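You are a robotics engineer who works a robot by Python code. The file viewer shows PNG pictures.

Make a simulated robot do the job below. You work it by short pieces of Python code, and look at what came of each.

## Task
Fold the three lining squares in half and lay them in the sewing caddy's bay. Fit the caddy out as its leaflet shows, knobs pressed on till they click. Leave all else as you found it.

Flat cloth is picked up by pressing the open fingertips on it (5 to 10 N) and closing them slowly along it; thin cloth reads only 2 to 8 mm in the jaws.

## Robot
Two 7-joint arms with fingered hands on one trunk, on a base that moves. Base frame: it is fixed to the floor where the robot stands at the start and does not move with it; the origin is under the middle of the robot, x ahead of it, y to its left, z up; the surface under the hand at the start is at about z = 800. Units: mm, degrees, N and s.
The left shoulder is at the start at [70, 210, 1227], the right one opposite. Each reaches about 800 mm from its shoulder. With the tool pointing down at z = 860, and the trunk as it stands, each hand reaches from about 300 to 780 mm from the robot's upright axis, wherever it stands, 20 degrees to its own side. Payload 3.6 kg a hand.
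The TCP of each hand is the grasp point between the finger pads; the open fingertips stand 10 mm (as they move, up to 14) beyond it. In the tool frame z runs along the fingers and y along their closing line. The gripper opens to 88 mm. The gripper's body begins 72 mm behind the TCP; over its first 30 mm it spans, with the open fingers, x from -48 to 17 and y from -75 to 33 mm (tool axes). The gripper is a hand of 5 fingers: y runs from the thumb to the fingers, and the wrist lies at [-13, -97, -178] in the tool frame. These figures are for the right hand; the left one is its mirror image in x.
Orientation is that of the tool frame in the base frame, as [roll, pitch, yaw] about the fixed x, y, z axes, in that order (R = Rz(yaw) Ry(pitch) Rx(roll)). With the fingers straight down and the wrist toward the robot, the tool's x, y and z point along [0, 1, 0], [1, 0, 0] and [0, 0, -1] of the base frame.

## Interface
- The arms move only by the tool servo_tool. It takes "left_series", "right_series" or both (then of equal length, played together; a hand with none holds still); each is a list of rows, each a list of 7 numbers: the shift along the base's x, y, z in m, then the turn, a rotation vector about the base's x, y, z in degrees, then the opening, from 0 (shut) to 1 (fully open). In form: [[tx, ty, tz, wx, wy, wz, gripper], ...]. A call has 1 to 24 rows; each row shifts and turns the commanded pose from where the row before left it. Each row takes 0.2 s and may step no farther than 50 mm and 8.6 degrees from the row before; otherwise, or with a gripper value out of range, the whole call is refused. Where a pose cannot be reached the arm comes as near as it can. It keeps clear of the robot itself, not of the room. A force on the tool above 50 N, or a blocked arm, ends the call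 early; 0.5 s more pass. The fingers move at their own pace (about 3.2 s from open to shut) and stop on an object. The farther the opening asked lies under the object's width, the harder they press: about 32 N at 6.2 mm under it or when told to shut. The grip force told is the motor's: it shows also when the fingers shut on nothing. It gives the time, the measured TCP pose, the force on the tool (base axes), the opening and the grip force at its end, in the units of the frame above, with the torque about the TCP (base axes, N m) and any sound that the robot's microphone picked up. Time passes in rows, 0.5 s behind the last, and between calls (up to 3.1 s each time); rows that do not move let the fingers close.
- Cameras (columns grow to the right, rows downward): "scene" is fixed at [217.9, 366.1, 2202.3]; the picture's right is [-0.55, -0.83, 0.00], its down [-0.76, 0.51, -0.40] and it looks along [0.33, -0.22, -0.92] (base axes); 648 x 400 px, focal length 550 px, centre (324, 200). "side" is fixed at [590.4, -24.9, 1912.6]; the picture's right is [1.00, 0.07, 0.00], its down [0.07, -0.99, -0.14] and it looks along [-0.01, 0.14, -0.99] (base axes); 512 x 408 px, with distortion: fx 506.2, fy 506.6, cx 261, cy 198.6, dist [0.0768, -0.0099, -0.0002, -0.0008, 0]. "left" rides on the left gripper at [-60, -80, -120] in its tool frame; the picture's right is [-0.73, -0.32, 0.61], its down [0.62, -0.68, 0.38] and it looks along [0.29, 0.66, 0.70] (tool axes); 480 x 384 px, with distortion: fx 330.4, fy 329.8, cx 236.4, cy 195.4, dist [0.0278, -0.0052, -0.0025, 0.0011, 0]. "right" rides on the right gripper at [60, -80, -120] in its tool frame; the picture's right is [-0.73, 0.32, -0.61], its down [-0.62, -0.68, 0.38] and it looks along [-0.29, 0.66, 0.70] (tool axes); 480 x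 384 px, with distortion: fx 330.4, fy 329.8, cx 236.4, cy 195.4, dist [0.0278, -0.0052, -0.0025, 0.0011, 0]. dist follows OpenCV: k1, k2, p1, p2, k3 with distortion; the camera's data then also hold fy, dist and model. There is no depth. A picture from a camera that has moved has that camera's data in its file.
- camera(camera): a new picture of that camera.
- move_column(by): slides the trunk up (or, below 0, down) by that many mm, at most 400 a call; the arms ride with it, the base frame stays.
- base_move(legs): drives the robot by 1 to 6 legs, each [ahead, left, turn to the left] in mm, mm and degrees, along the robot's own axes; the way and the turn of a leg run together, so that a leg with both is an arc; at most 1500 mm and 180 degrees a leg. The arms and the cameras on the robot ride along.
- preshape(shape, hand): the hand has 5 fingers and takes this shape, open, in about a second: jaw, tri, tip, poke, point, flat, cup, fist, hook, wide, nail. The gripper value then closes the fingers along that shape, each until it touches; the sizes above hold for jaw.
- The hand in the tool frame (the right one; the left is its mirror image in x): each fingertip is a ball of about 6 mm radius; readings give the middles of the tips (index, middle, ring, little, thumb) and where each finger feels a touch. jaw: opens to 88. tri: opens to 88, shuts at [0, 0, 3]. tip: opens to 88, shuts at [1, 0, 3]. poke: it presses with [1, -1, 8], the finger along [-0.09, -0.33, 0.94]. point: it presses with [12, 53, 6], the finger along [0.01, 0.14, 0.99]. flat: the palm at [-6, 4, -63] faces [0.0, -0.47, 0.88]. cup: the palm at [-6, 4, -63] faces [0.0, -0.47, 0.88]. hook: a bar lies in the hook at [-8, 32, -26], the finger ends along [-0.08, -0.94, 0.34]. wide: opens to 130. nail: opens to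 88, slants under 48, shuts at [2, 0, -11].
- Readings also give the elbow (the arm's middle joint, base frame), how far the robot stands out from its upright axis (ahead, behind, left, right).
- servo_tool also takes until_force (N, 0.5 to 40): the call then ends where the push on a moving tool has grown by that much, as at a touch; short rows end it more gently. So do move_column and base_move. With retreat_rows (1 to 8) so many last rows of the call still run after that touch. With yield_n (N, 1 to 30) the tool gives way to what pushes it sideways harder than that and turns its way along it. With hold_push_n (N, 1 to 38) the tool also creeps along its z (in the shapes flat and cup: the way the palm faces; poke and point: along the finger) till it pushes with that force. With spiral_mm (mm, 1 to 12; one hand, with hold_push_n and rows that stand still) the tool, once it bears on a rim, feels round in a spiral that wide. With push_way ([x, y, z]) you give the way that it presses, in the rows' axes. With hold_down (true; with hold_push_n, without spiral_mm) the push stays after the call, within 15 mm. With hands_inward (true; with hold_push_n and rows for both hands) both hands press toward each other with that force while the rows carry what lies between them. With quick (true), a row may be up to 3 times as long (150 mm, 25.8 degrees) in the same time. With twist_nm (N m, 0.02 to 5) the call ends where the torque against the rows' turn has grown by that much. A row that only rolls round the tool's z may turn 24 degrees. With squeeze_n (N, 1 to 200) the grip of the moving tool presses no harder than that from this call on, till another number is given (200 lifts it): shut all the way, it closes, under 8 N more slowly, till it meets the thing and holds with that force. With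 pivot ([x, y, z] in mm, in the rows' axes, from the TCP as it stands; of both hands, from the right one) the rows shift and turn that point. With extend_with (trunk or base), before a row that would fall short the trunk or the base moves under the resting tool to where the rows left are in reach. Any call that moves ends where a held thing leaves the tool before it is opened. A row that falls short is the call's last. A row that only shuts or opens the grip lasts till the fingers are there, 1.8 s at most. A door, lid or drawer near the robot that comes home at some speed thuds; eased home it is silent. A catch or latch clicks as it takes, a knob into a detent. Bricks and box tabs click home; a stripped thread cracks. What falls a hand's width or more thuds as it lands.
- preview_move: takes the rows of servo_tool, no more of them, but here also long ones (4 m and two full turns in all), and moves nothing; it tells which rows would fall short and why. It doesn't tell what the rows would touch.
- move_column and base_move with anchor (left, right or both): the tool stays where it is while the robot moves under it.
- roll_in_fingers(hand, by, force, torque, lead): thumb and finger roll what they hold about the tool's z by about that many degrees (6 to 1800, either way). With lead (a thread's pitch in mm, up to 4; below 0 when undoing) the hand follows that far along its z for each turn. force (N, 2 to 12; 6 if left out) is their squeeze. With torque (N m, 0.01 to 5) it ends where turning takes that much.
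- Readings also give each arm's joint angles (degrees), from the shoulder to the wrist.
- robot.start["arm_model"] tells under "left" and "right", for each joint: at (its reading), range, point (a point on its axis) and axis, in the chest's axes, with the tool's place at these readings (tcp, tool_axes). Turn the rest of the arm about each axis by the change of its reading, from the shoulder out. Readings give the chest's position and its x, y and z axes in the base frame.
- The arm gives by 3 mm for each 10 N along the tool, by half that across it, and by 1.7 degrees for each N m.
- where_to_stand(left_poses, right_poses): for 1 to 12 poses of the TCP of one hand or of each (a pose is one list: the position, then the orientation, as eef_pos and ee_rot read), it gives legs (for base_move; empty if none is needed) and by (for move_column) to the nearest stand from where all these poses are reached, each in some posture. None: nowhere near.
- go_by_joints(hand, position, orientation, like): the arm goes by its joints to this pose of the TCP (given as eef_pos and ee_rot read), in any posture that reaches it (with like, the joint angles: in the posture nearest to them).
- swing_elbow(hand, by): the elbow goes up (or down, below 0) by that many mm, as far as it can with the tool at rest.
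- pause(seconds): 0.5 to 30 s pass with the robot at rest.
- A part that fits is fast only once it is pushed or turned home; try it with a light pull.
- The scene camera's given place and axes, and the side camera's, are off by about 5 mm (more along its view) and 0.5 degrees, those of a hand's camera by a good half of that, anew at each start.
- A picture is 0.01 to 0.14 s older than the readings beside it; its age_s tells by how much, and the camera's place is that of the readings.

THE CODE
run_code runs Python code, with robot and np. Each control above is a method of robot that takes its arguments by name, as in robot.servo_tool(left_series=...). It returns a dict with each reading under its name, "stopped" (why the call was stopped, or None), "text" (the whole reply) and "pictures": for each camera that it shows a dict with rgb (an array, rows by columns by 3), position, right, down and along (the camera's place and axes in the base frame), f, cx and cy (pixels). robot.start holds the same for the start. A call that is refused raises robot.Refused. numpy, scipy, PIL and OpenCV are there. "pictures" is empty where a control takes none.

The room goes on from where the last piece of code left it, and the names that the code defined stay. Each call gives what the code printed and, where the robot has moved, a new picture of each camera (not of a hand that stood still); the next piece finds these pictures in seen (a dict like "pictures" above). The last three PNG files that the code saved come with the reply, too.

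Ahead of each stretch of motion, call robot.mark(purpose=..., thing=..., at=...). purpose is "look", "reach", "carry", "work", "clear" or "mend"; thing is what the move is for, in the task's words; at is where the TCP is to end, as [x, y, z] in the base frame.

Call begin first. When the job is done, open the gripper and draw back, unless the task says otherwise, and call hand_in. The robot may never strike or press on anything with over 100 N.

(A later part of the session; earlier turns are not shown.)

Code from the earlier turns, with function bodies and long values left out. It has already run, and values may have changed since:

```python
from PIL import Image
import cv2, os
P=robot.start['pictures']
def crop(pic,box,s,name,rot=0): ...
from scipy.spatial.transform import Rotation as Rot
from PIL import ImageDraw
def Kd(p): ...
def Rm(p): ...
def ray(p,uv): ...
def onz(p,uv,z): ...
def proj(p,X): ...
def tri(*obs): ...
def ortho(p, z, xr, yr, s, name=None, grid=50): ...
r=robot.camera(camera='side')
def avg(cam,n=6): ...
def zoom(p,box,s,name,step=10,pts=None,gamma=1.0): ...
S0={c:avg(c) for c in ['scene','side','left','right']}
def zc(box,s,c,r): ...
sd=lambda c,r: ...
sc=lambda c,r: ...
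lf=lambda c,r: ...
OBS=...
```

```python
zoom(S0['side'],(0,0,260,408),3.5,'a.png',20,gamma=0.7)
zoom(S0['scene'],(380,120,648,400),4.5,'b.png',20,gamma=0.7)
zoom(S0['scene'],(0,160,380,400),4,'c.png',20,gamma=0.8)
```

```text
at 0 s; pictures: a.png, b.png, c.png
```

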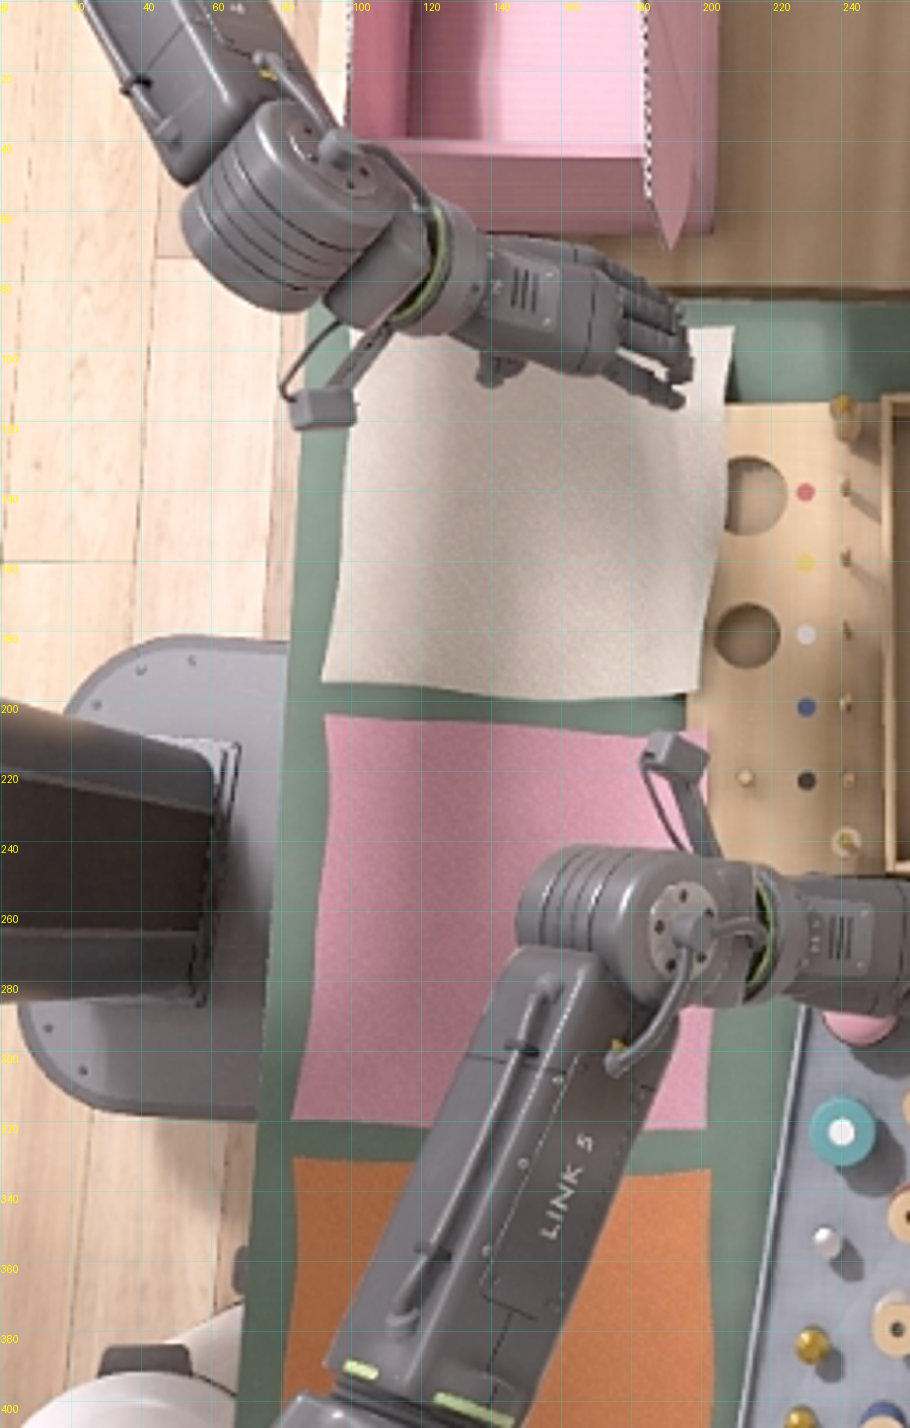

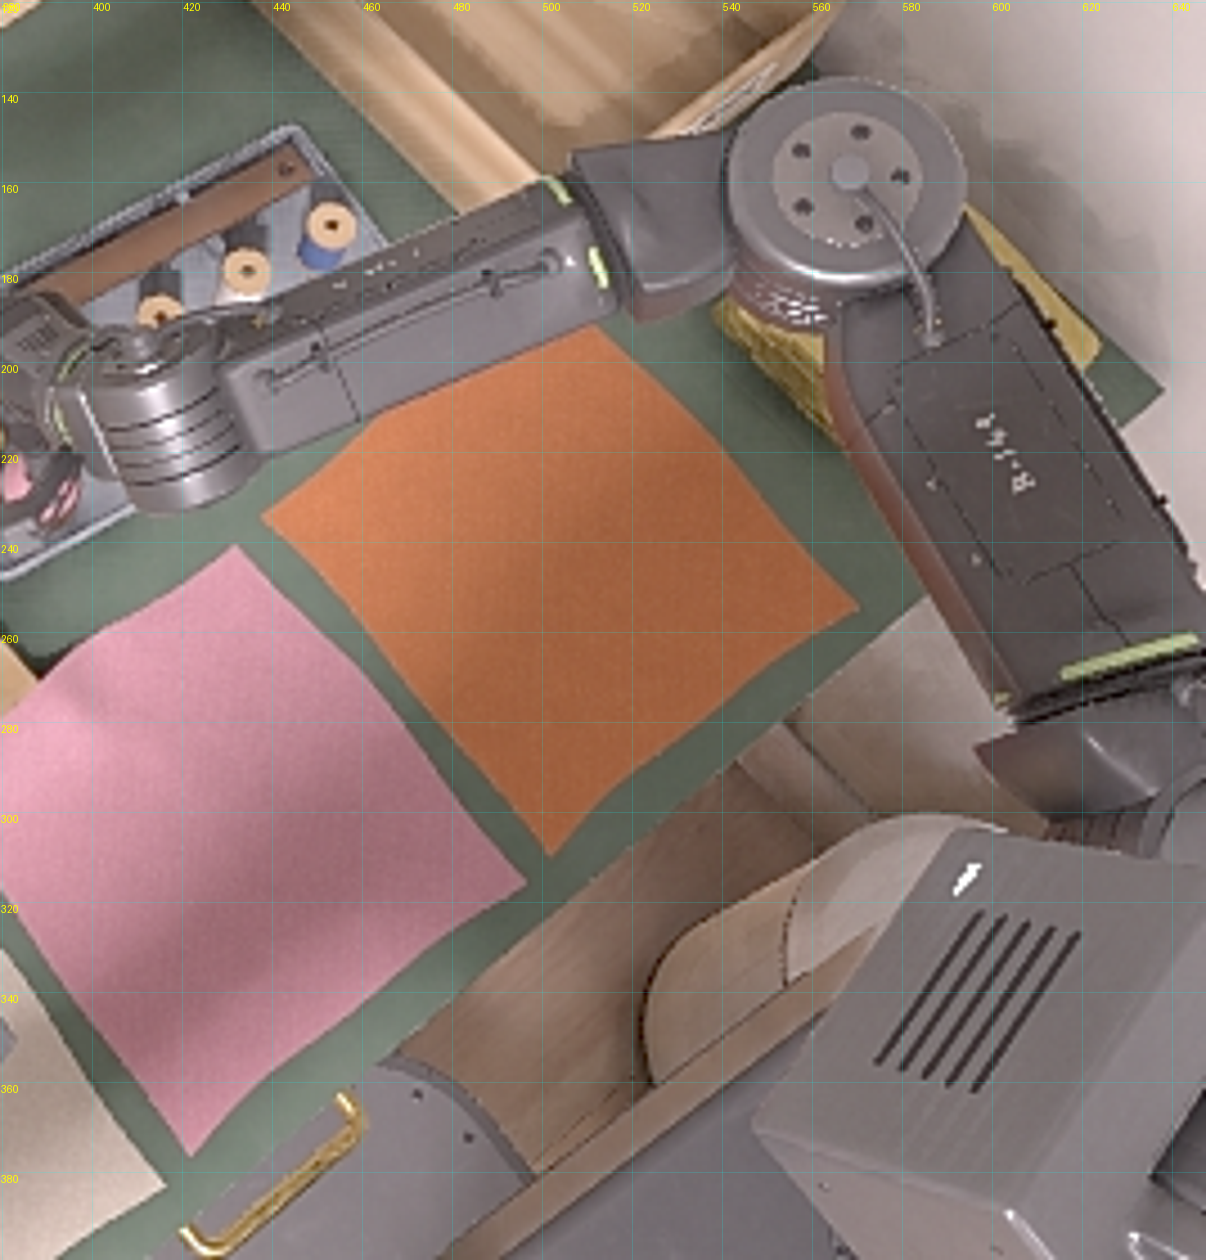

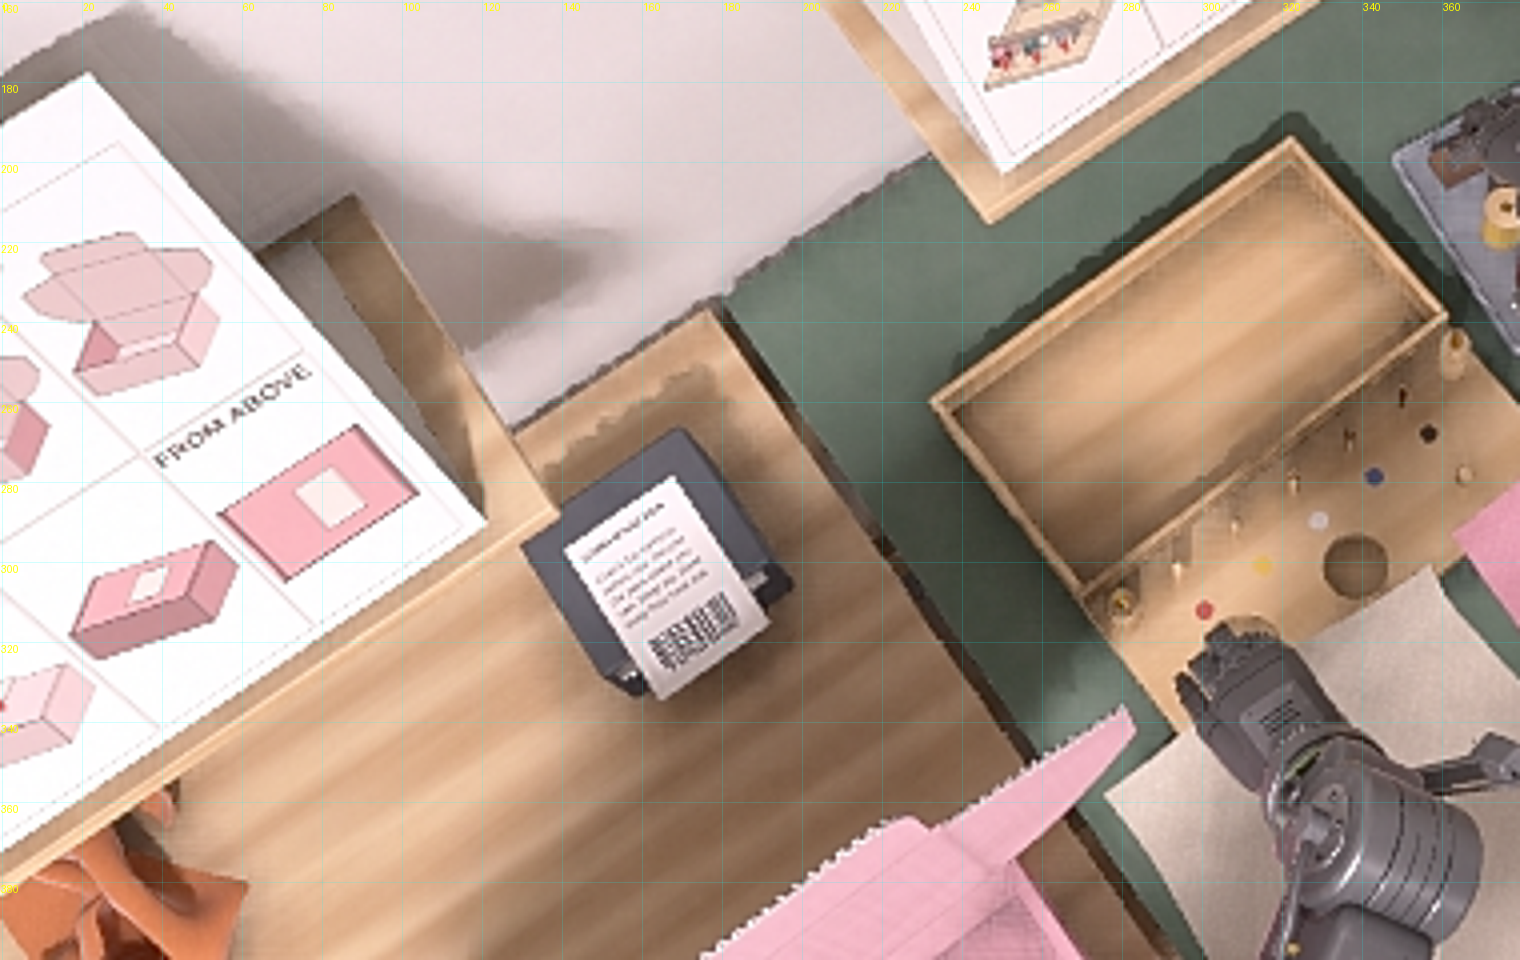

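```python
sd=lambda c,r: zc((0,0),3.5,c,r); sc=lambda c,r: zc((380,120),4.5,c,r); sc2=lambda c,r: zc((0,160),4,c,r)
SD,SC=S0['side'],S0['scene']
print('flap',tri((SD,sd(671,248)),(SC,sc2(1130,718))))
print('box corner',tri((SD,sd(645,158)),(SC,sc2(905,817))))
for z in (200,300): print('base',z,onz(SD,sd(200,635),z),onz(SD,sd(200,1117),z),onz(SD,sd(15,1000),z))
print('base tri',tri((SD,sd(82,1072)),(SC,sc(468,1137))))
print('caster',onz(SD,sd(240,1250),40),'arm',onz(SD,sd(140,1350),650),onz(SD,sd(140,1350),450),'seat',onz(SD,sd(120,1385),480))
print('seat scene',onz(SC,sc(645,1000),480),onz(SC,sc(645,1000),650),onz(SC,sc(900,815),480))
OBS.update({'creamNR':dict(side=sd(322,680),scene=sc(166,1186)),'pinkNL':dict(side=sd(326,714),scene=sc(190,1157)),'pinkNR':dict(side=sd(292,1120),scene=sc(527,884)),
'orangeNL':dict(side=sd(294,1156),scene=sc(550,856)),'pinkFR':dict(side=sd(708,1129),scene=sc(236,545)),'orangeFL':dict(side=sd(711,1168),scene=sc(261,516)),'creamFL':dict(side=sd(735,326),scene=sc2(1103,795))})
for k in ['creamNR','pinkNL','pinkNR','orangeNL','pinkFR','orangeFL','creamFL']:
    print(k,*tri(*[(S0[c],uv) for c,uv in OBS[k].items()]))
print('yellow box',onz(SC,sc(715,310),800),onz(SC,sc(835,445),800),onz(SC,sc(1100,345),860),'table corner',onz(SC,sc(1165,390),800))
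```

```text
flap (array([ 434.9,  331.6, 1012.8]), array([2.4, 2.4]))
box corner (array([435.7, 430.4, 971.5]), array([38.2, 38.2]))
base 200 [-121.5  231.8  200. ] [ -62.6 -220.   200. ] [-245.2 -123.7  200. ]
base 300 [-79.9 216.8 300. ] [ -24.5 -208.6  300. ] [-196.4 -117.9  300. ]
base tri (array([108.2, -92.5, 777.9]), array([44.1, 44.1]))
caster [ -66.3 -364.6   40. ] arm [  91.  -320.6  650. ] [  11.9 -367.5  450. ] seat [  12.8 -385.9  480. ]
seat scene [ 111.7 -297.8  480. ] [ 122.2 -232.3  650. ] [ 108.1 -533.5  480. ]
creamNR [204.9 113.4 808.3] [5.9 5.9]
pinkNL [209.3  92.8 805.8] [5.5 5.5]
pinkNR [ 220.4 -153.6  810.4] [5.7 5.7]
orangeNL [ 225.1 -173.9  812.8] [5.6 5.6]
pinkFR [ 469.6 -142.9  812.1] [4.8 4.8]
orangeFL [ 474.4 -164.4  818.7] [4.5 4.5]
creamFL [443.5 364.8 803. ] [3.8 3.8]
yellow box [ 425.1 -496.7  800. ] [ 316.8 -495.5  800. ] [ 272.2 -634.6  860. ] table corner [ 230.8 -690.3  800. ]
at 0 s; pictures: none, as the robot has not moved
```

```python
st=robot.start
def TR(st,h): return np.array(st[h+'_eef_pos'],float),Rot.from_euler('xyz',st[h+'_ee_rot'],degrees=True).as_matrix()
for h,n in (('left','a.png'),('right','b.png')):
    t,R=TR(st,h); tips=np.array(st[h+'_fingertips'])@R.T+t
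    zoom(S0[h],(0,0,480,384),3,n,20,pts=proj(S0[h],tips))
    print(h,R.T@(S0[h]['position']-t),(Rm(S0[h])@R).round(4).tolist())
```

```text
left [ -59.7  -80.1 -120.2] [[-0.7264, -0.3217, 0.6073], [0.623, -0.6814, 0.3842], [0.2903, 0.6574, 0.6954]]
right [  59.8  -79.6 -120.6] [[-0.7259, 0.3227, -0.6074], [-0.6235, -0.6814, 0.3832], [-0.2902, 0.6569, 0.6959]]
at 0 s; pictures: a.png, b.png
```

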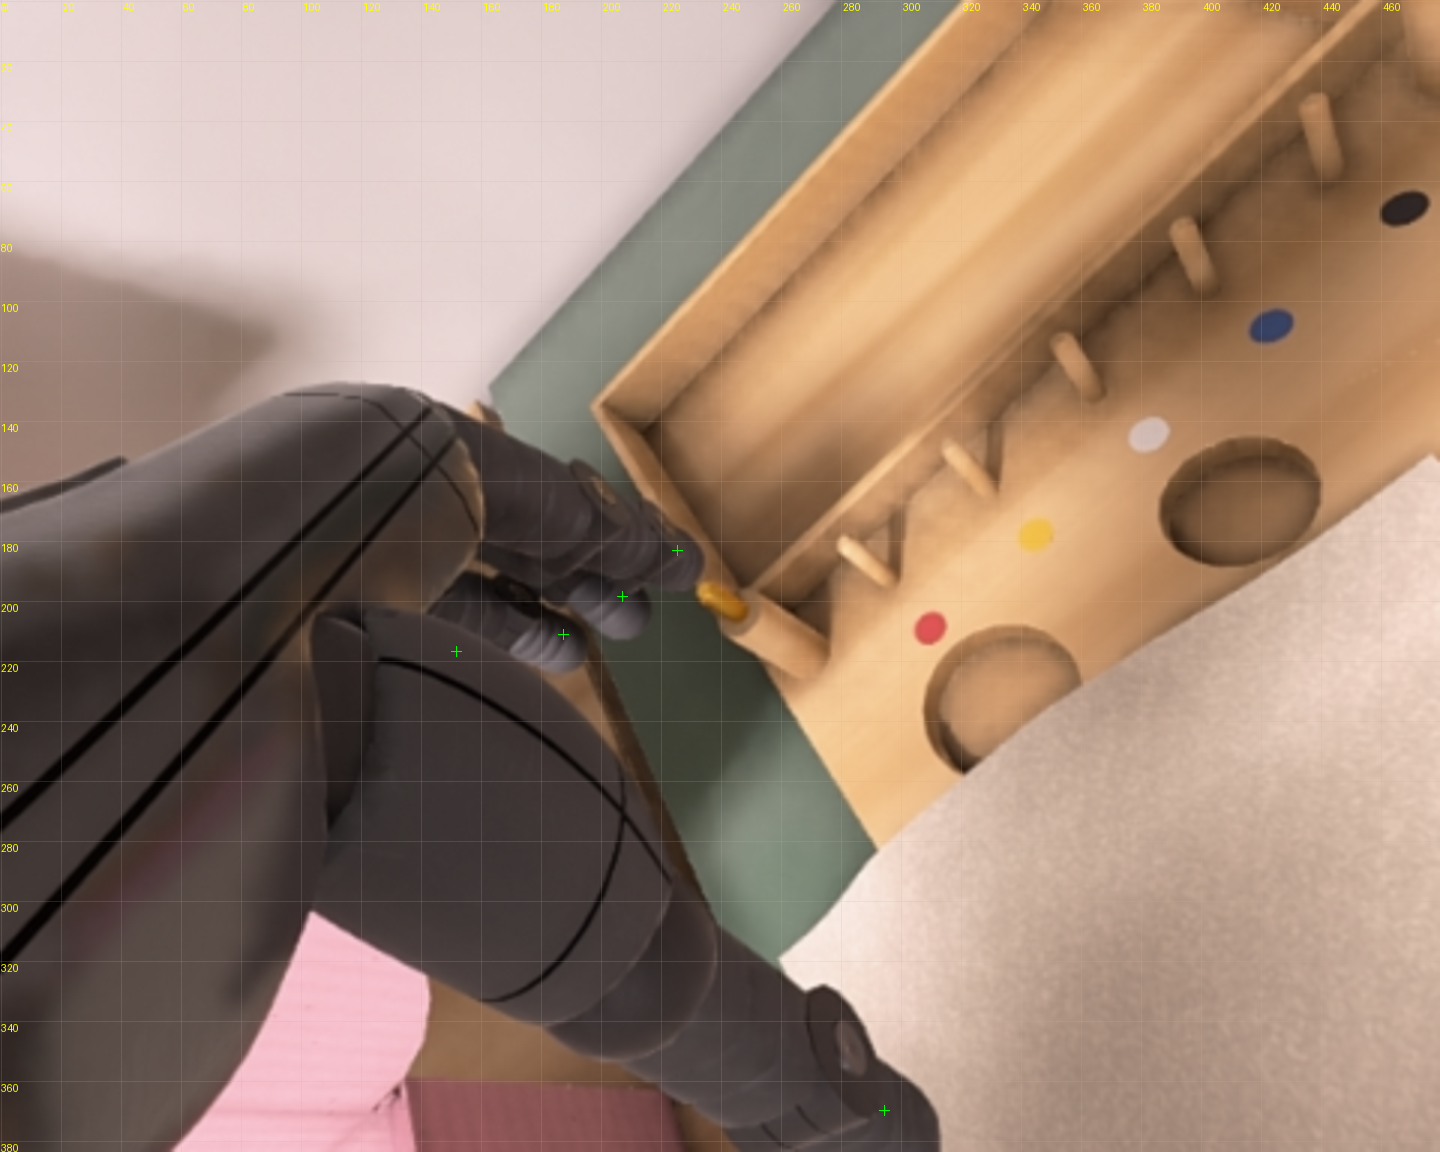

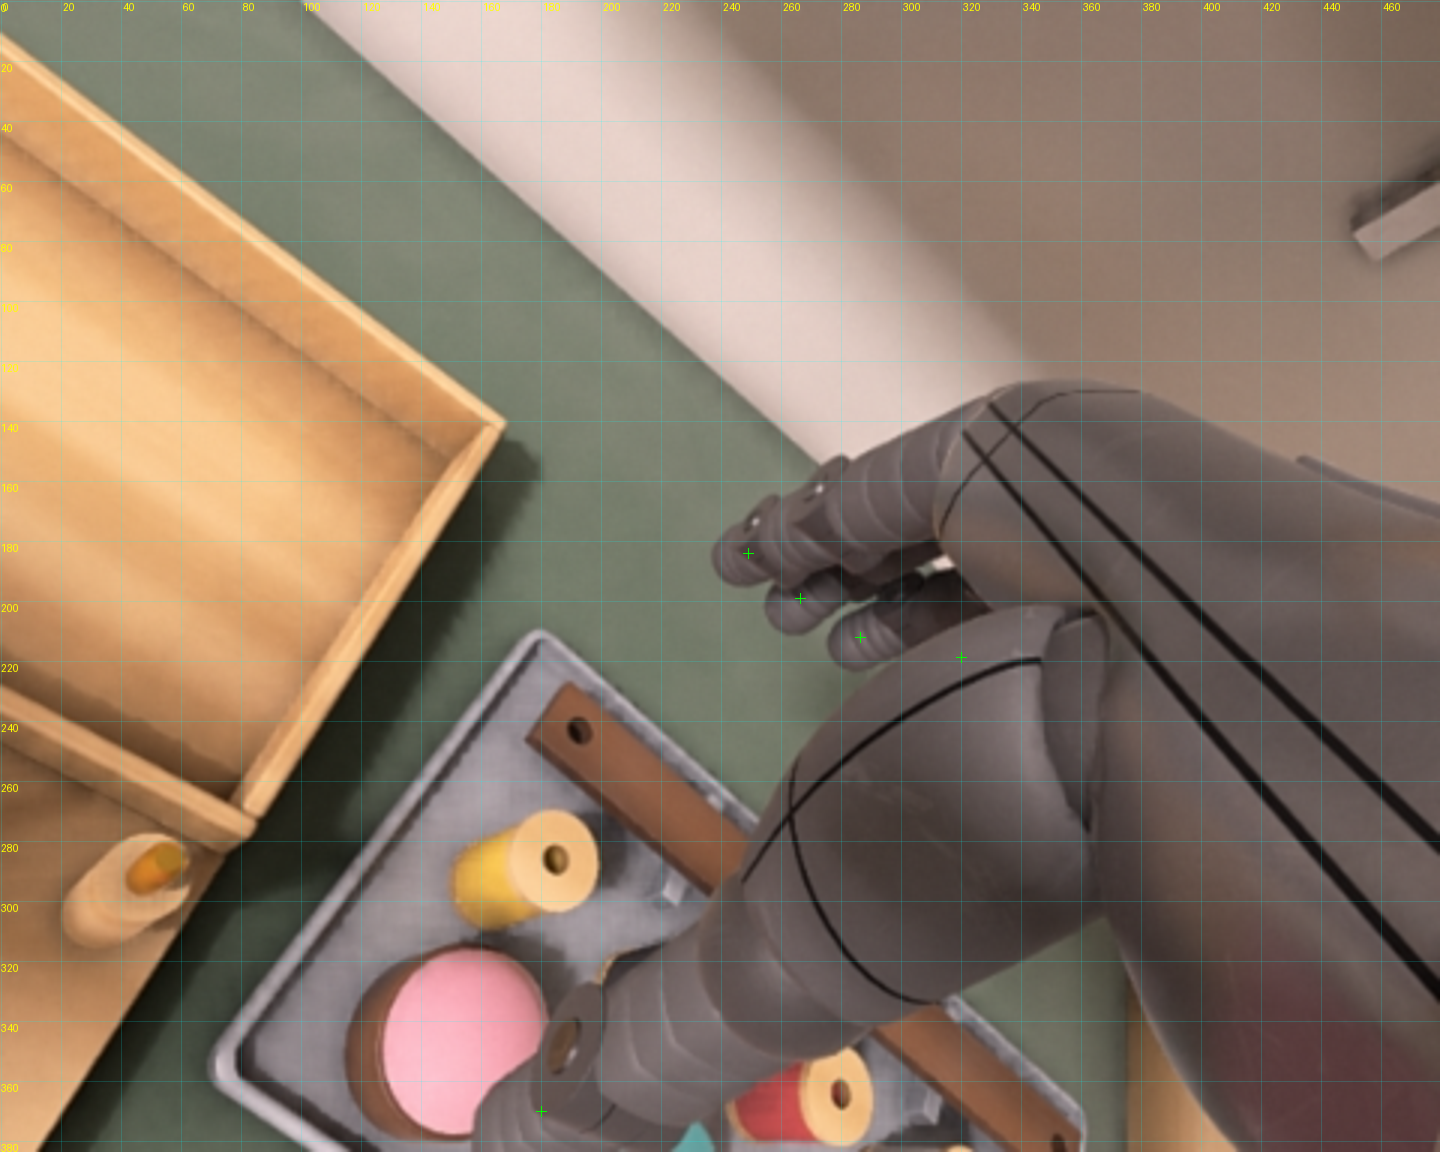

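```python
zoom(S0['left'],(160,150,250,240),10,'a.png',10,gamma=0.7)
zoom(S0['right'],(225,150,315,240),10,'b.png',10,gamma=0.7)
def pv(**k):
    try:
        r=robot.preview_move(**k); print(r['text']); return r
    except robot.Refused as e: print('refused',e)
r=pv(left_series=[[-0.052,-0.204,-0.17,0,0,0,0.6]],right_series=[[-0.228,-0.108,-0.17,0,0,0,0.6]]); print(r.keys())
for nm,(x,y) in dict(pink=(340,-28),cream=(325,242),orange=(357,-298)).items():
    print(nm,robot.where_to_stand(left_poses=[[x,y+88,812,180,0,90],[x,y+88,980,180,0,90]],right_poses=[[x,y-88,812,180,0,90],[x,y-88,980,180,0,90]])['text'])
print('bay',robot.where_to_stand(left_poses=[[570,255,850,180,0,95],[730,270,950,180,0,95]],right_poses=[[585,80,850,180,0,95],[745,95,950,180,0,95]])['text'])
```

```text
left hand would fall short: row 1 (row 1: joint 4 at its end (1 is at the shoulder); short by 252.0 mm and 0.0 degrees; another posture of the arm reaches the last pose; with extend_with the robot looks for a place from which the rows are in reach)
left fingertips at the last pose, as now bent (base frame): [[388.0, 56.0, 816.0], [389.0, 70.0, 815.0], [389.0, 84.0, 818.0], [387.0, 97.0, 834.0], [289.0, 61.0, 817.0]]
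right fingertips at the last pose, as now bent (base frame): [[388.0, -114.0, 816.0], [389.0, -128.0, 815.0], [389.0, -142.0, 818.0], [387.0, -155.0, 834.0], [289.0, -119.0, 817.0]]
dict_keys(['stopped', 'text', 'left hand would fall short', 'left fingertips at the last pose, as now bent (base frame)', 'right fingertips at the last pose, as now bent (base frame)', 'pictures'])
pink legs: []
by: 100.0
cream legs: [[-75.0, 0.0, 0.0]]
by: 0.0
orange legs: [[0.0, 0.0, -15.0]]
by: 0.0
bay legs: [[150.0, -75.0, 0.0], [0.0, 0.0, 15.0]]
by: -100.0
at 0 s; pictures: scene, side, a.png, b.png
```

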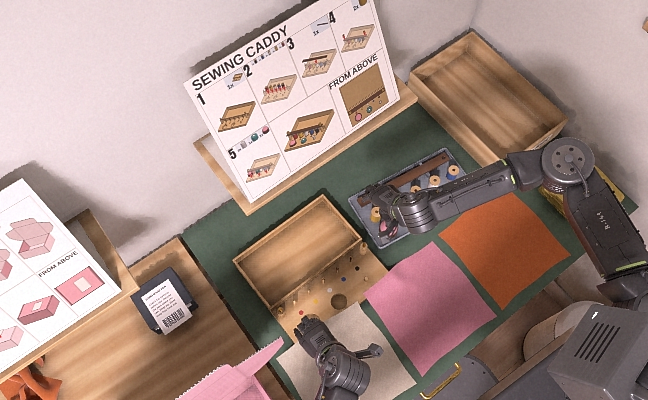

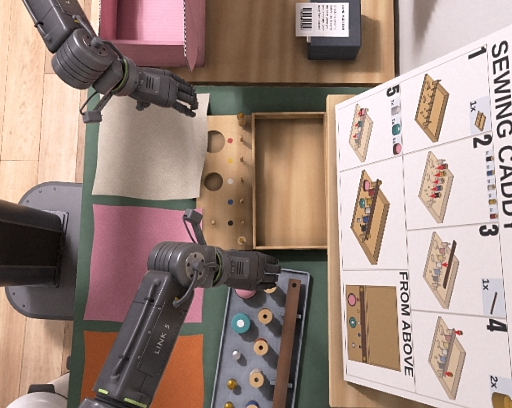

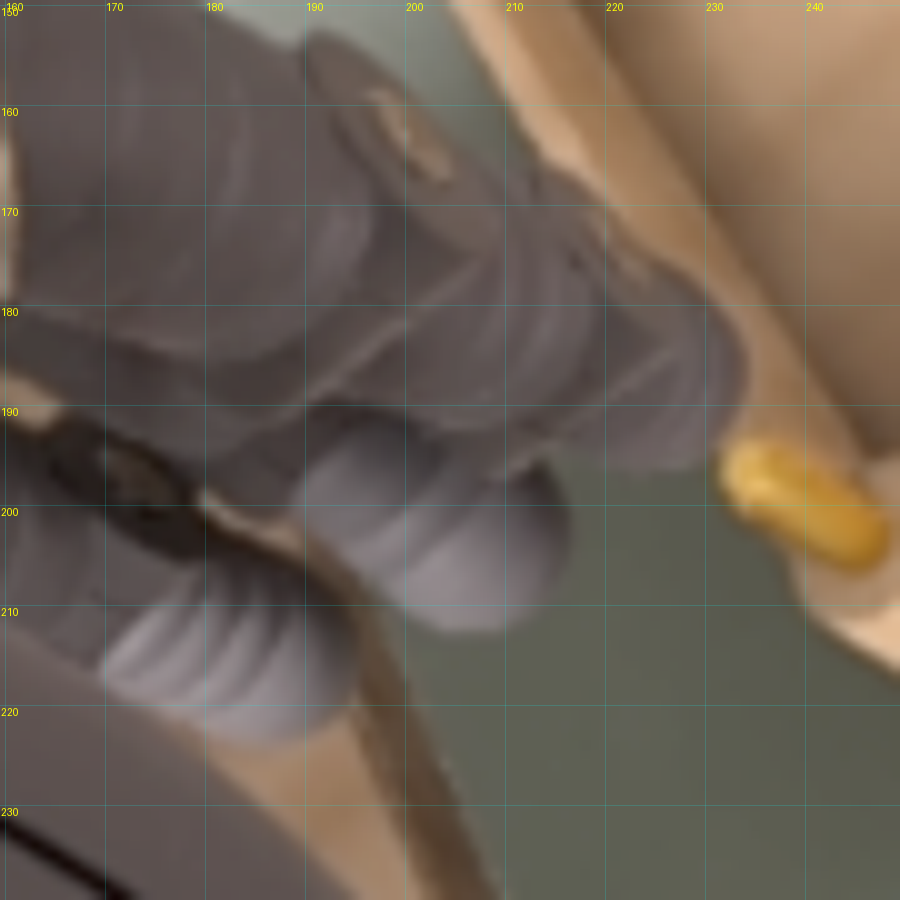

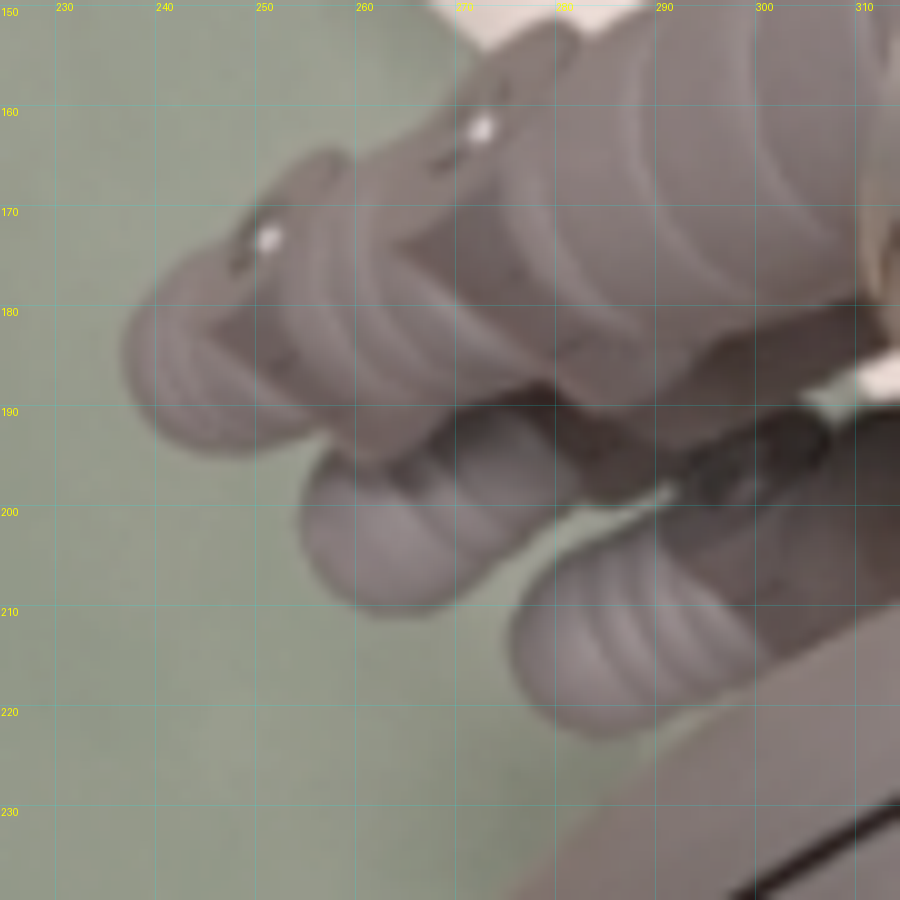

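```python
from scipy.optimize import least_squares
for c in S0: S0[c]['cam']=c; S0[c]['id']=c+'0'
for h in ('left','right'): S0[h]['tool']=TR(st,h)
PICS={p['id']:p for p in S0.values()}
BO=[]  # (pic id, feature, uv, sigma)
for k,o in OBS.items():
    for c,uv in o.items(): BO.append((c+'0',k,uv,0.4 if k in('red','yellow','white','blue','black','well2') else 0.8))
sd=lambda c,r: zc((200,250),7,c,r); sc=lambda c,r: zc((335,130),8,c,r); rt=lambda c,r: zc((0,180),4,c,r); sc1=lambda c,r: zc((220,180),7,c,r); sd1=lambda c,r: zc((180,90),7,c,r)
BO+=[('side0','barL',sd(659,245),.4),('right0','barL',rt(773,254),.5),
('scene0','spY',sc(332,655),.5),('right0','spY',rt(741,426),.5),
('side0','spR',sd(426,683),.4),('scene0','spR',sc(646,482),.5),('right0','spR',rt(1121,738),.5),
('side0','spW',sd(395,908),.4),('scene0','spW',sc(800,401),.4),
('right0','bayNR',rt(343,377),.8),('right0','bayFR',(168.5,140.5),.8),('scene0','bayFR',sc1(720,96),.8),
('right0','postR',rt(228,424),.6),('side0','postR',sd1(431,1050),.6),('scene0','postR',sc1(1011,450),.8),
('scene0','barR',sc(867,220),.6),('right0','barR',rt(1411,806),1.0)]
TIPS=[('left',[-5,49.3,2.3],(223.8,186.0)),('left',[9.3,49.9,2.9],(206.3,202.5)),('left',[23.2,50,0],(185.4,214)),
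      ('right',[5,49.3,2.3],(247.2,184.7)),('right',[-9.3,49.9,2.9],(264.5,201.2)),('right',[-23.2,50,0],(285.2,213.4))]
CAMS=['scene','side','left','right']; CAL={c:np.zeros(6) for c in CAMS}; PN={}; F={}
def fix(p,c6=None,n6=None):
    c6=CAL[p['cam']] if c6 is None else c6
    if n6 is None: n6=PN.get(p.get('id'),np.zeros(6))
    M=Rm(p); q=dict(p); e=c6+n6
    q['position']=np.array(p['position'])+M.T@e[:3]
    M2=Rot.from_rotvec(np.radians(e[3:])).as_matrix()@M
    q['right'],q['down'],q['along']=M2; return q
PRI=[]  # extra residual functions of F
def BA(verbose=True):
    global F,PN
    names=sorted({b[1] for b in BO}); names=[n for n in names if len({b[0] for b in BO if b[1]==n})>=2]
    ob=[b for b in BO if b[1] in names]
    hp=sorted({b[0] for b in ob if PICS[b[0]]['cam'] in('left','right')})
    X0=[F[n] if n in F else tri(*[(fix(PICS[b[0]]),b[2]) for b in ob if b[1]==n])[0] for n in names]
    x0=np.concatenate([np.concatenate([CAL[c] for c in CAMS]),np.concatenate([PN.get(i,np.zeros(6)) for i in hp]),np.ravel(X0)])
    ids=sorted({b[0] for b in ob}); grp={i:[b for b in ob if b[0]==i] for i in ids}
    def un(x):
        return {c:x[6*i:6*i+6] for i,c in enumerate(CAMS)},{k:x[24+6*i:30+6*i] for i,k in enumerate(hp)},dict(zip(names,x[24+6*len(hp):].reshape(-1,3)))
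    def res(x,show=False):
        cal,pn,X=un(x); r=[]
        for i in ids:
            p=PICS[i]; q=fix(p,cal[p['cam']],pn.get(i,np.zeros(6))); g=grp[i]
            e=(proj(q,[X[b[1]] for b in g])-np.array([b[2] for b in g]))
            r.append((e/np.array([b[3] for b in g])[:,None]).ravel())
            if show:
                for b,ee in zip(g,e):
                    if np.abs(ee).max()>2*b[3]: print('  big',i,b[1],ee)
        for h,tp,uv in TIPS:
            t,R=S0[h]['tool']; q=fix(S0[h],cal[h],np.zeros(6)); r.append((proj(q,R@np.array(tp)+t)[0]-uv)/1.2)
        for c in CAMS:
            s=[4,4,8,.4,.4,.4] if c in('scene','side') else [2,2,3,.25,.25,.25]
            r.append(cal[c]/s)
        for k in hp: r.append(pn[k]/[.5,.5,.5,.1,.1,.1])
        for f in PRI: r.append(np.atleast_1d(f(X)))
        return np.concatenate(r)
    s=least_squares(res,x0,loss='soft_l1',f_scale=2.0)
    cal,pn,X=un(s.x); CAL.update({k:v.copy() for k,v in cal.items()}); PN={k:v.copy() for k,v in pn.items()}; F.update({k:v.copy() for k,v in X.items()})
    if verbose:
        res(s.x,True); print('cost',s.cost,len(s.fun))
        for c in CAMS: print(c,np.round(CAL[c],2).tolist())
    return X
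PRI.append(lambda X:[(X[k][2]-X['red'][2])/0.3 for k in('yellow','white','blue','black','well2')])
X=BA()
for k,v in X.items(): print(k,v)
```

```text
cost 8.756337332140287 187
scene [-2.19, -0.81, 4.82, 0.07, 0.27, -0.23]
side [-0.29, -0.33, -5.94, -0.06, -0.16, 0.3]
left [0.17, -1.65, 2.19, -0.08, 0.03, 0.05]
right [0.49, -0.55, 0.13, -0.05, -0.02, 0.13]
barL [665.3 -47.2 825. ]
barR [ 648.2 -312.5  824.8]
bayFL [712.2 333.  838.9]
bayFR [738.1  36.5 840.4]
bayNL [548.4 318.9 843.6]
bayNR [574.2  23.1 848.1]
black [519.3  75.1 820.8]
blue [515.3 120.8 820.9]
creamFL [447.  370.3 801.3]
creamFR [448.  125.8 829.1]
creamNR [207.7 117.7 801.5]
leafL [ 690.1  246.5 1140.3]
orangeFL [ 479.3 -163.4  802.8]
orangeNL [ 227.6 -172.6  800.3]
pinkFL [455.3 102.5 827.1]
pinkFR [ 474.5 -141.5  796.7]
pinkNL [212.   96.9 798.7]
pinkNR [ 222.9 -151.9  798.2]
postL [525.2 300.4 883.4]
postR [548.5  36.1 882.6]
red [503.6 257.8 820.8]
shelfL [ 677.4  266.1 1125.3]
spR [ 603.6 -176.7  847. ]
spW [ 599.4 -239.1  846.6]
spY [613.  -52.8 844.5]
well2 [473.7 162.7 820.8]
white [511.3 166.6 820.8]
yellow [507.4 212.2 820.9]
at 0 s; pictures: none, as the robot has not moved
```

```python
AM=robot.start['arm_model']
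CUR=dict(robot.start)
def upd(r):
    for k,v in r.items():
        if k not in('pictures',): CUR[k]=v
    return r
def pose(h): return TR(CUR,h)
def RD(yaw=0,tilt=0,roll=0):
    # fingers down, wrist toward robot; yaw about z; tilt>0: fingers lean ahead; roll>0: fingers lean to the left
    return (Rot.from_euler('z',yaw,degrees=True)*Rot.from_euler('x',roll,degrees=True)*Rot.from_euler('y',-tilt,degrees=True)).as_matrix()@np.array([[0,1,0],[1,0,0],[0,0,-1.]])
def fk(h,q):
    m=AM[h]; R=np.eye(3); t=np.zeros(3); pts=[]
    for i in range(7):
        a=np.array(m['axis'][i]); p=np.array(m['point'][i]); pts.append(R@p+t)
        Ri=Rot.from_rotvec(a/np.linalg.norm(a)*np.radians(q[i]-m['at'][i])).as_matrix()
        t=R@(p-Ri@p)+t; R=R@Ri
    return R@np.array(m['tcp'])+t, R@np.array(m['tool_axes']).T, np.array(pts)
def ik(h,t,R,chest,q0,w=0.02):
    lo,hi=np.array(AM[h]['range']).T
    def f(q):
        p,Rq,_=fk(h,q); return np.r_[p+chest-t,np.degrees(Rot.from_matrix(Rq@R.T).as_rotvec())*3,(q-q0)*w]
    s=least_squares(f,np.clip(q0,lo+.01,hi-.01),bounds=(lo,hi)); return s.x,np.linalg.norm(s.fun[:6]),fk(h,s.x)[2]+chest
from scipy.spatial.transform import Slerp
from scipy.interpolate import PchipInterpolator
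GR={'left':1.0,'right':1.0}
def plan(ways,step=38,ang=6.5,nmin=2,n=None,ease=True):
    # ways: hand -> list of (pos, R or None, grip or None); equal counts for both hands. One flowing path through them.
    K={}
    for h,w in ways.items():
        t,R=pose(h); P_=[t];Rs=[R];G=[GR[h]]
        for a in w:
            P_.append(np.array(a[0],float)); Rs.append(Rs[-1] if len(a)<2 or a[1] is None else a[1]); G.append(G[-1] if len(a)<3 or a[2] is None else a[2])
        K[h]=(np.array(P_),Rot.from_matrix(np.array(Rs)),np.array(G))
    seg=np.max([np.maximum(np.linalg.norm(np.diff(k[0],axis=0),axis=1)/step,np.degrees((k[1][1:]*k[1][:-1].inv()).magnitude())/ang) for k in K.values()],0)+1e-3
    s=np.r_[0,np.cumsum(seg)]
    N=n or max(nmin,int(np.ceil(s[-1]+(1.2 if ease else 0))))
    while True:
        w=np.ones(N)
        if ease and N>=3: w[0]=.55; w[-1]=.45
        u=np.r_[0,np.cumsum(w)]/w.sum()*s[-1]; u[-1]=s[-1]
        out={};ok=True
        for h,(P_,Rs,G) in K.items():
            p=PchipInterpolator(s,P_)(u); r=Slerp(s,Rs)(u); g=np.interp(u,s,G)
            d=np.diff(p,axis=0); dr=np.degrees((r[1:]*r[:-1].inv()).as_rotvec())
            if np.linalg.norm(d,axis=1).max()>49.5 or np.linalg.norm(dr,axis=1).max()>8.5: ok=False
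            out[h+'_series']=np.c_[d/1000,dr,np.clip(g[1:],0,1)].tolist()
        if ok: return out
        N+=1
def show(r,hs=('left','right')):
    print('t',r.get('time_s'),'stopped:',r['stopped'],'chest',CUR['chest position'],'base',CUR['robot x, y, heading'])
    for h in hs:
        print(' ',h,CUR[h+'_eef_pos'],CUR[h+'_ee_rot'],'F',CUR[h+'_force'],'M',CUR[h+'_moment'],'w',CUR[h+'_gripper_width'],'gf',CUR[h+'_grip_force'],'elb',CUR[h+'_elbow'],'q',CUR[h+'_joint angles'])
    known=('eef_pos','ee_rot','force','moment','gripper_width','grip_force','shape','fingertips','joint angles','elbow')
    for k,v in r.items():
        if k in('stopped','text','pictures','time_s','chest position','chest axes','robot x, y, heading','stands out','trunk travel left (down, up)'): continue
        if any(k==h+'_'+n for h in('left','right') for n in known): continue
        print('  ',k,':',v)
def servo(hs=None,quiet=False,**k):
    r=upd(robot.servo_tool(**k))
    for h in('left','right'):
        if h+'_series' in k: GR[h]=k[h+'_series'][-1][6]
    if not quiet: show(r,hs or [h for h in('left','right') if h+'_series' in k])
    return r
def go(ways,step=38,ang=6.5,n=None,ease=True,nmin=2,check=True,**k):
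    rows=plan(ways,step,ang,nmin,n,ease); N=len(next(iter(rows.values())))
    assert N<=24,N
    if check:
        p=robot.preview_move(**rows)
        bad={a:b for a,b in p.items() if 'short' in a and 'none' not in str(b)[:6] and b}
        if bad: print('PREVIEW',bad); raise RuntimeError('falls short')
    return servo(**rows,**k)
for nm,(x,y) in dict(pink=(340,-28),orange=(357,-298)).items():
  for dy in ((0,) if nm=='pink' else (0,60)):
    print(nm,dy)
    rows=plan({'left':[((400,215,930),None,.8),((x+20,y+dy+100,880),RD(2),.8),((x,y+dy+88,812),RD(2),.8)],'right':[((500,-80+(y+dy)/3,960),None,.8),((x+20,y+dy-100,880),RD(2),.8),((x,y+dy-88,812),RD(2),.8)]})
    print(len(rows['left_series'])); pv(**rows)
```

```text
pink 0
11
every row is in reach
left fingertips at the last pose, as now bent (base frame): [[388.0, 56.0, 811.0], [388.0, 70.0, 810.0], [388.0, 84.0, 813.0], [385.0, 97.0, 829.0], [289.0, 57.0, 812.0]]
right fingertips at the last pose, as now bent (base frame): [[388.0, -110.0, 811.0], [389.0, -124.0, 810.0], [390.0, -138.0, 813.0], [388.0, -151.0, 829.0], [289.0, -119.0, 812.0]]
orange 0
20
left hand would fall short: row 18, 19, 20 (row 18: joint 2, 6 at its end (1 is at the shoulder); short by 7.0 mm and 0.0 degrees; no clear posture reaches the last pose from here; it does with the base -71.0 mm ahead and -71.0 to the left; it does with the tool turned by [-1.0, 15.0, 0.0] degrees about the base axes; with extend_with the robot looks for a place from which the rows are in reach)
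left fingertips at the last pose, as now bent (base frame): [[405.0, -214.0, 811.0], [405.0, -200.0, 810.0], [405.0, -186.0, 813.0], [402.0, -173.0, 829.0], [306.0, -213.0, 812.0]]
right fingertips at the last pose, as now bent (base frame): [[405.0, -380.0, 811.0], [406.0, -394.0, 810.0], [407.0, -408.0, 813.0], [405.0, -421.0, 829.0], [306.0, -389.0, 812.0]]
orange 60
17
every row is in reach
left fingertips at the last pose, as now bent (base frame): [[405.0, -154.0, 811.0], [405.0, -140.0, 810.0], [405.0, -126.0, 813.0], [402.0, -113.0, 829.0], [306.0, -153.0, 812.0]]
right fingertips at the last pose, as now bent (base frame): [[404.0, -320.0, 811.0], [406.0, -334.0, 810.0], [406.0, -348.0, 813.0], [405.0, -361.0, 829.0], [306.0, -329.0, 812.0]]
at 0 s; pictures: scene, side
```

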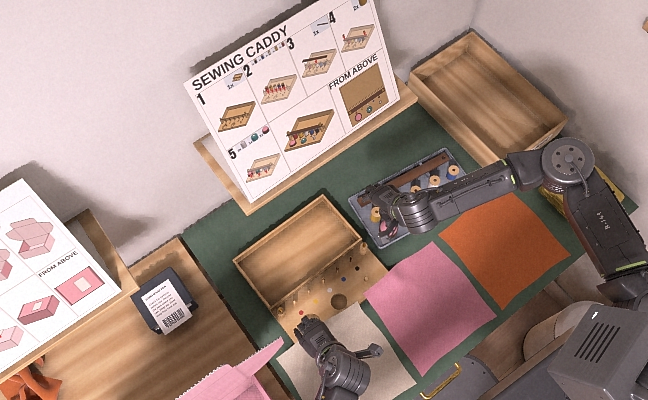

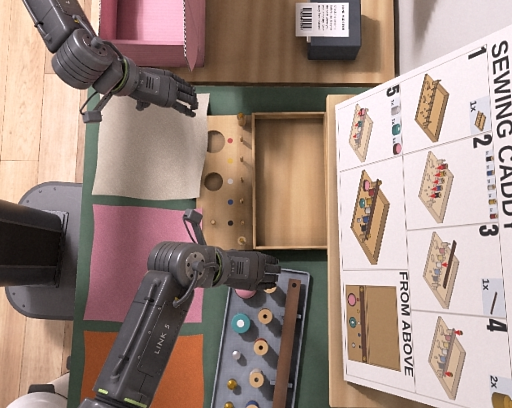

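```python
ortho(fix(S0['scene']),801,(190,520),(-450,400),2,'a.png',25)
ortho(fix(S0['side']),820,(420,760),(-20,360),3,'b.png',20)
ortho(fix(S0['left']),820,(420,760),(-20,360),3,'c.png',20)
```

```text
at 0 s; pictures: a.png, b.png, c.png
```

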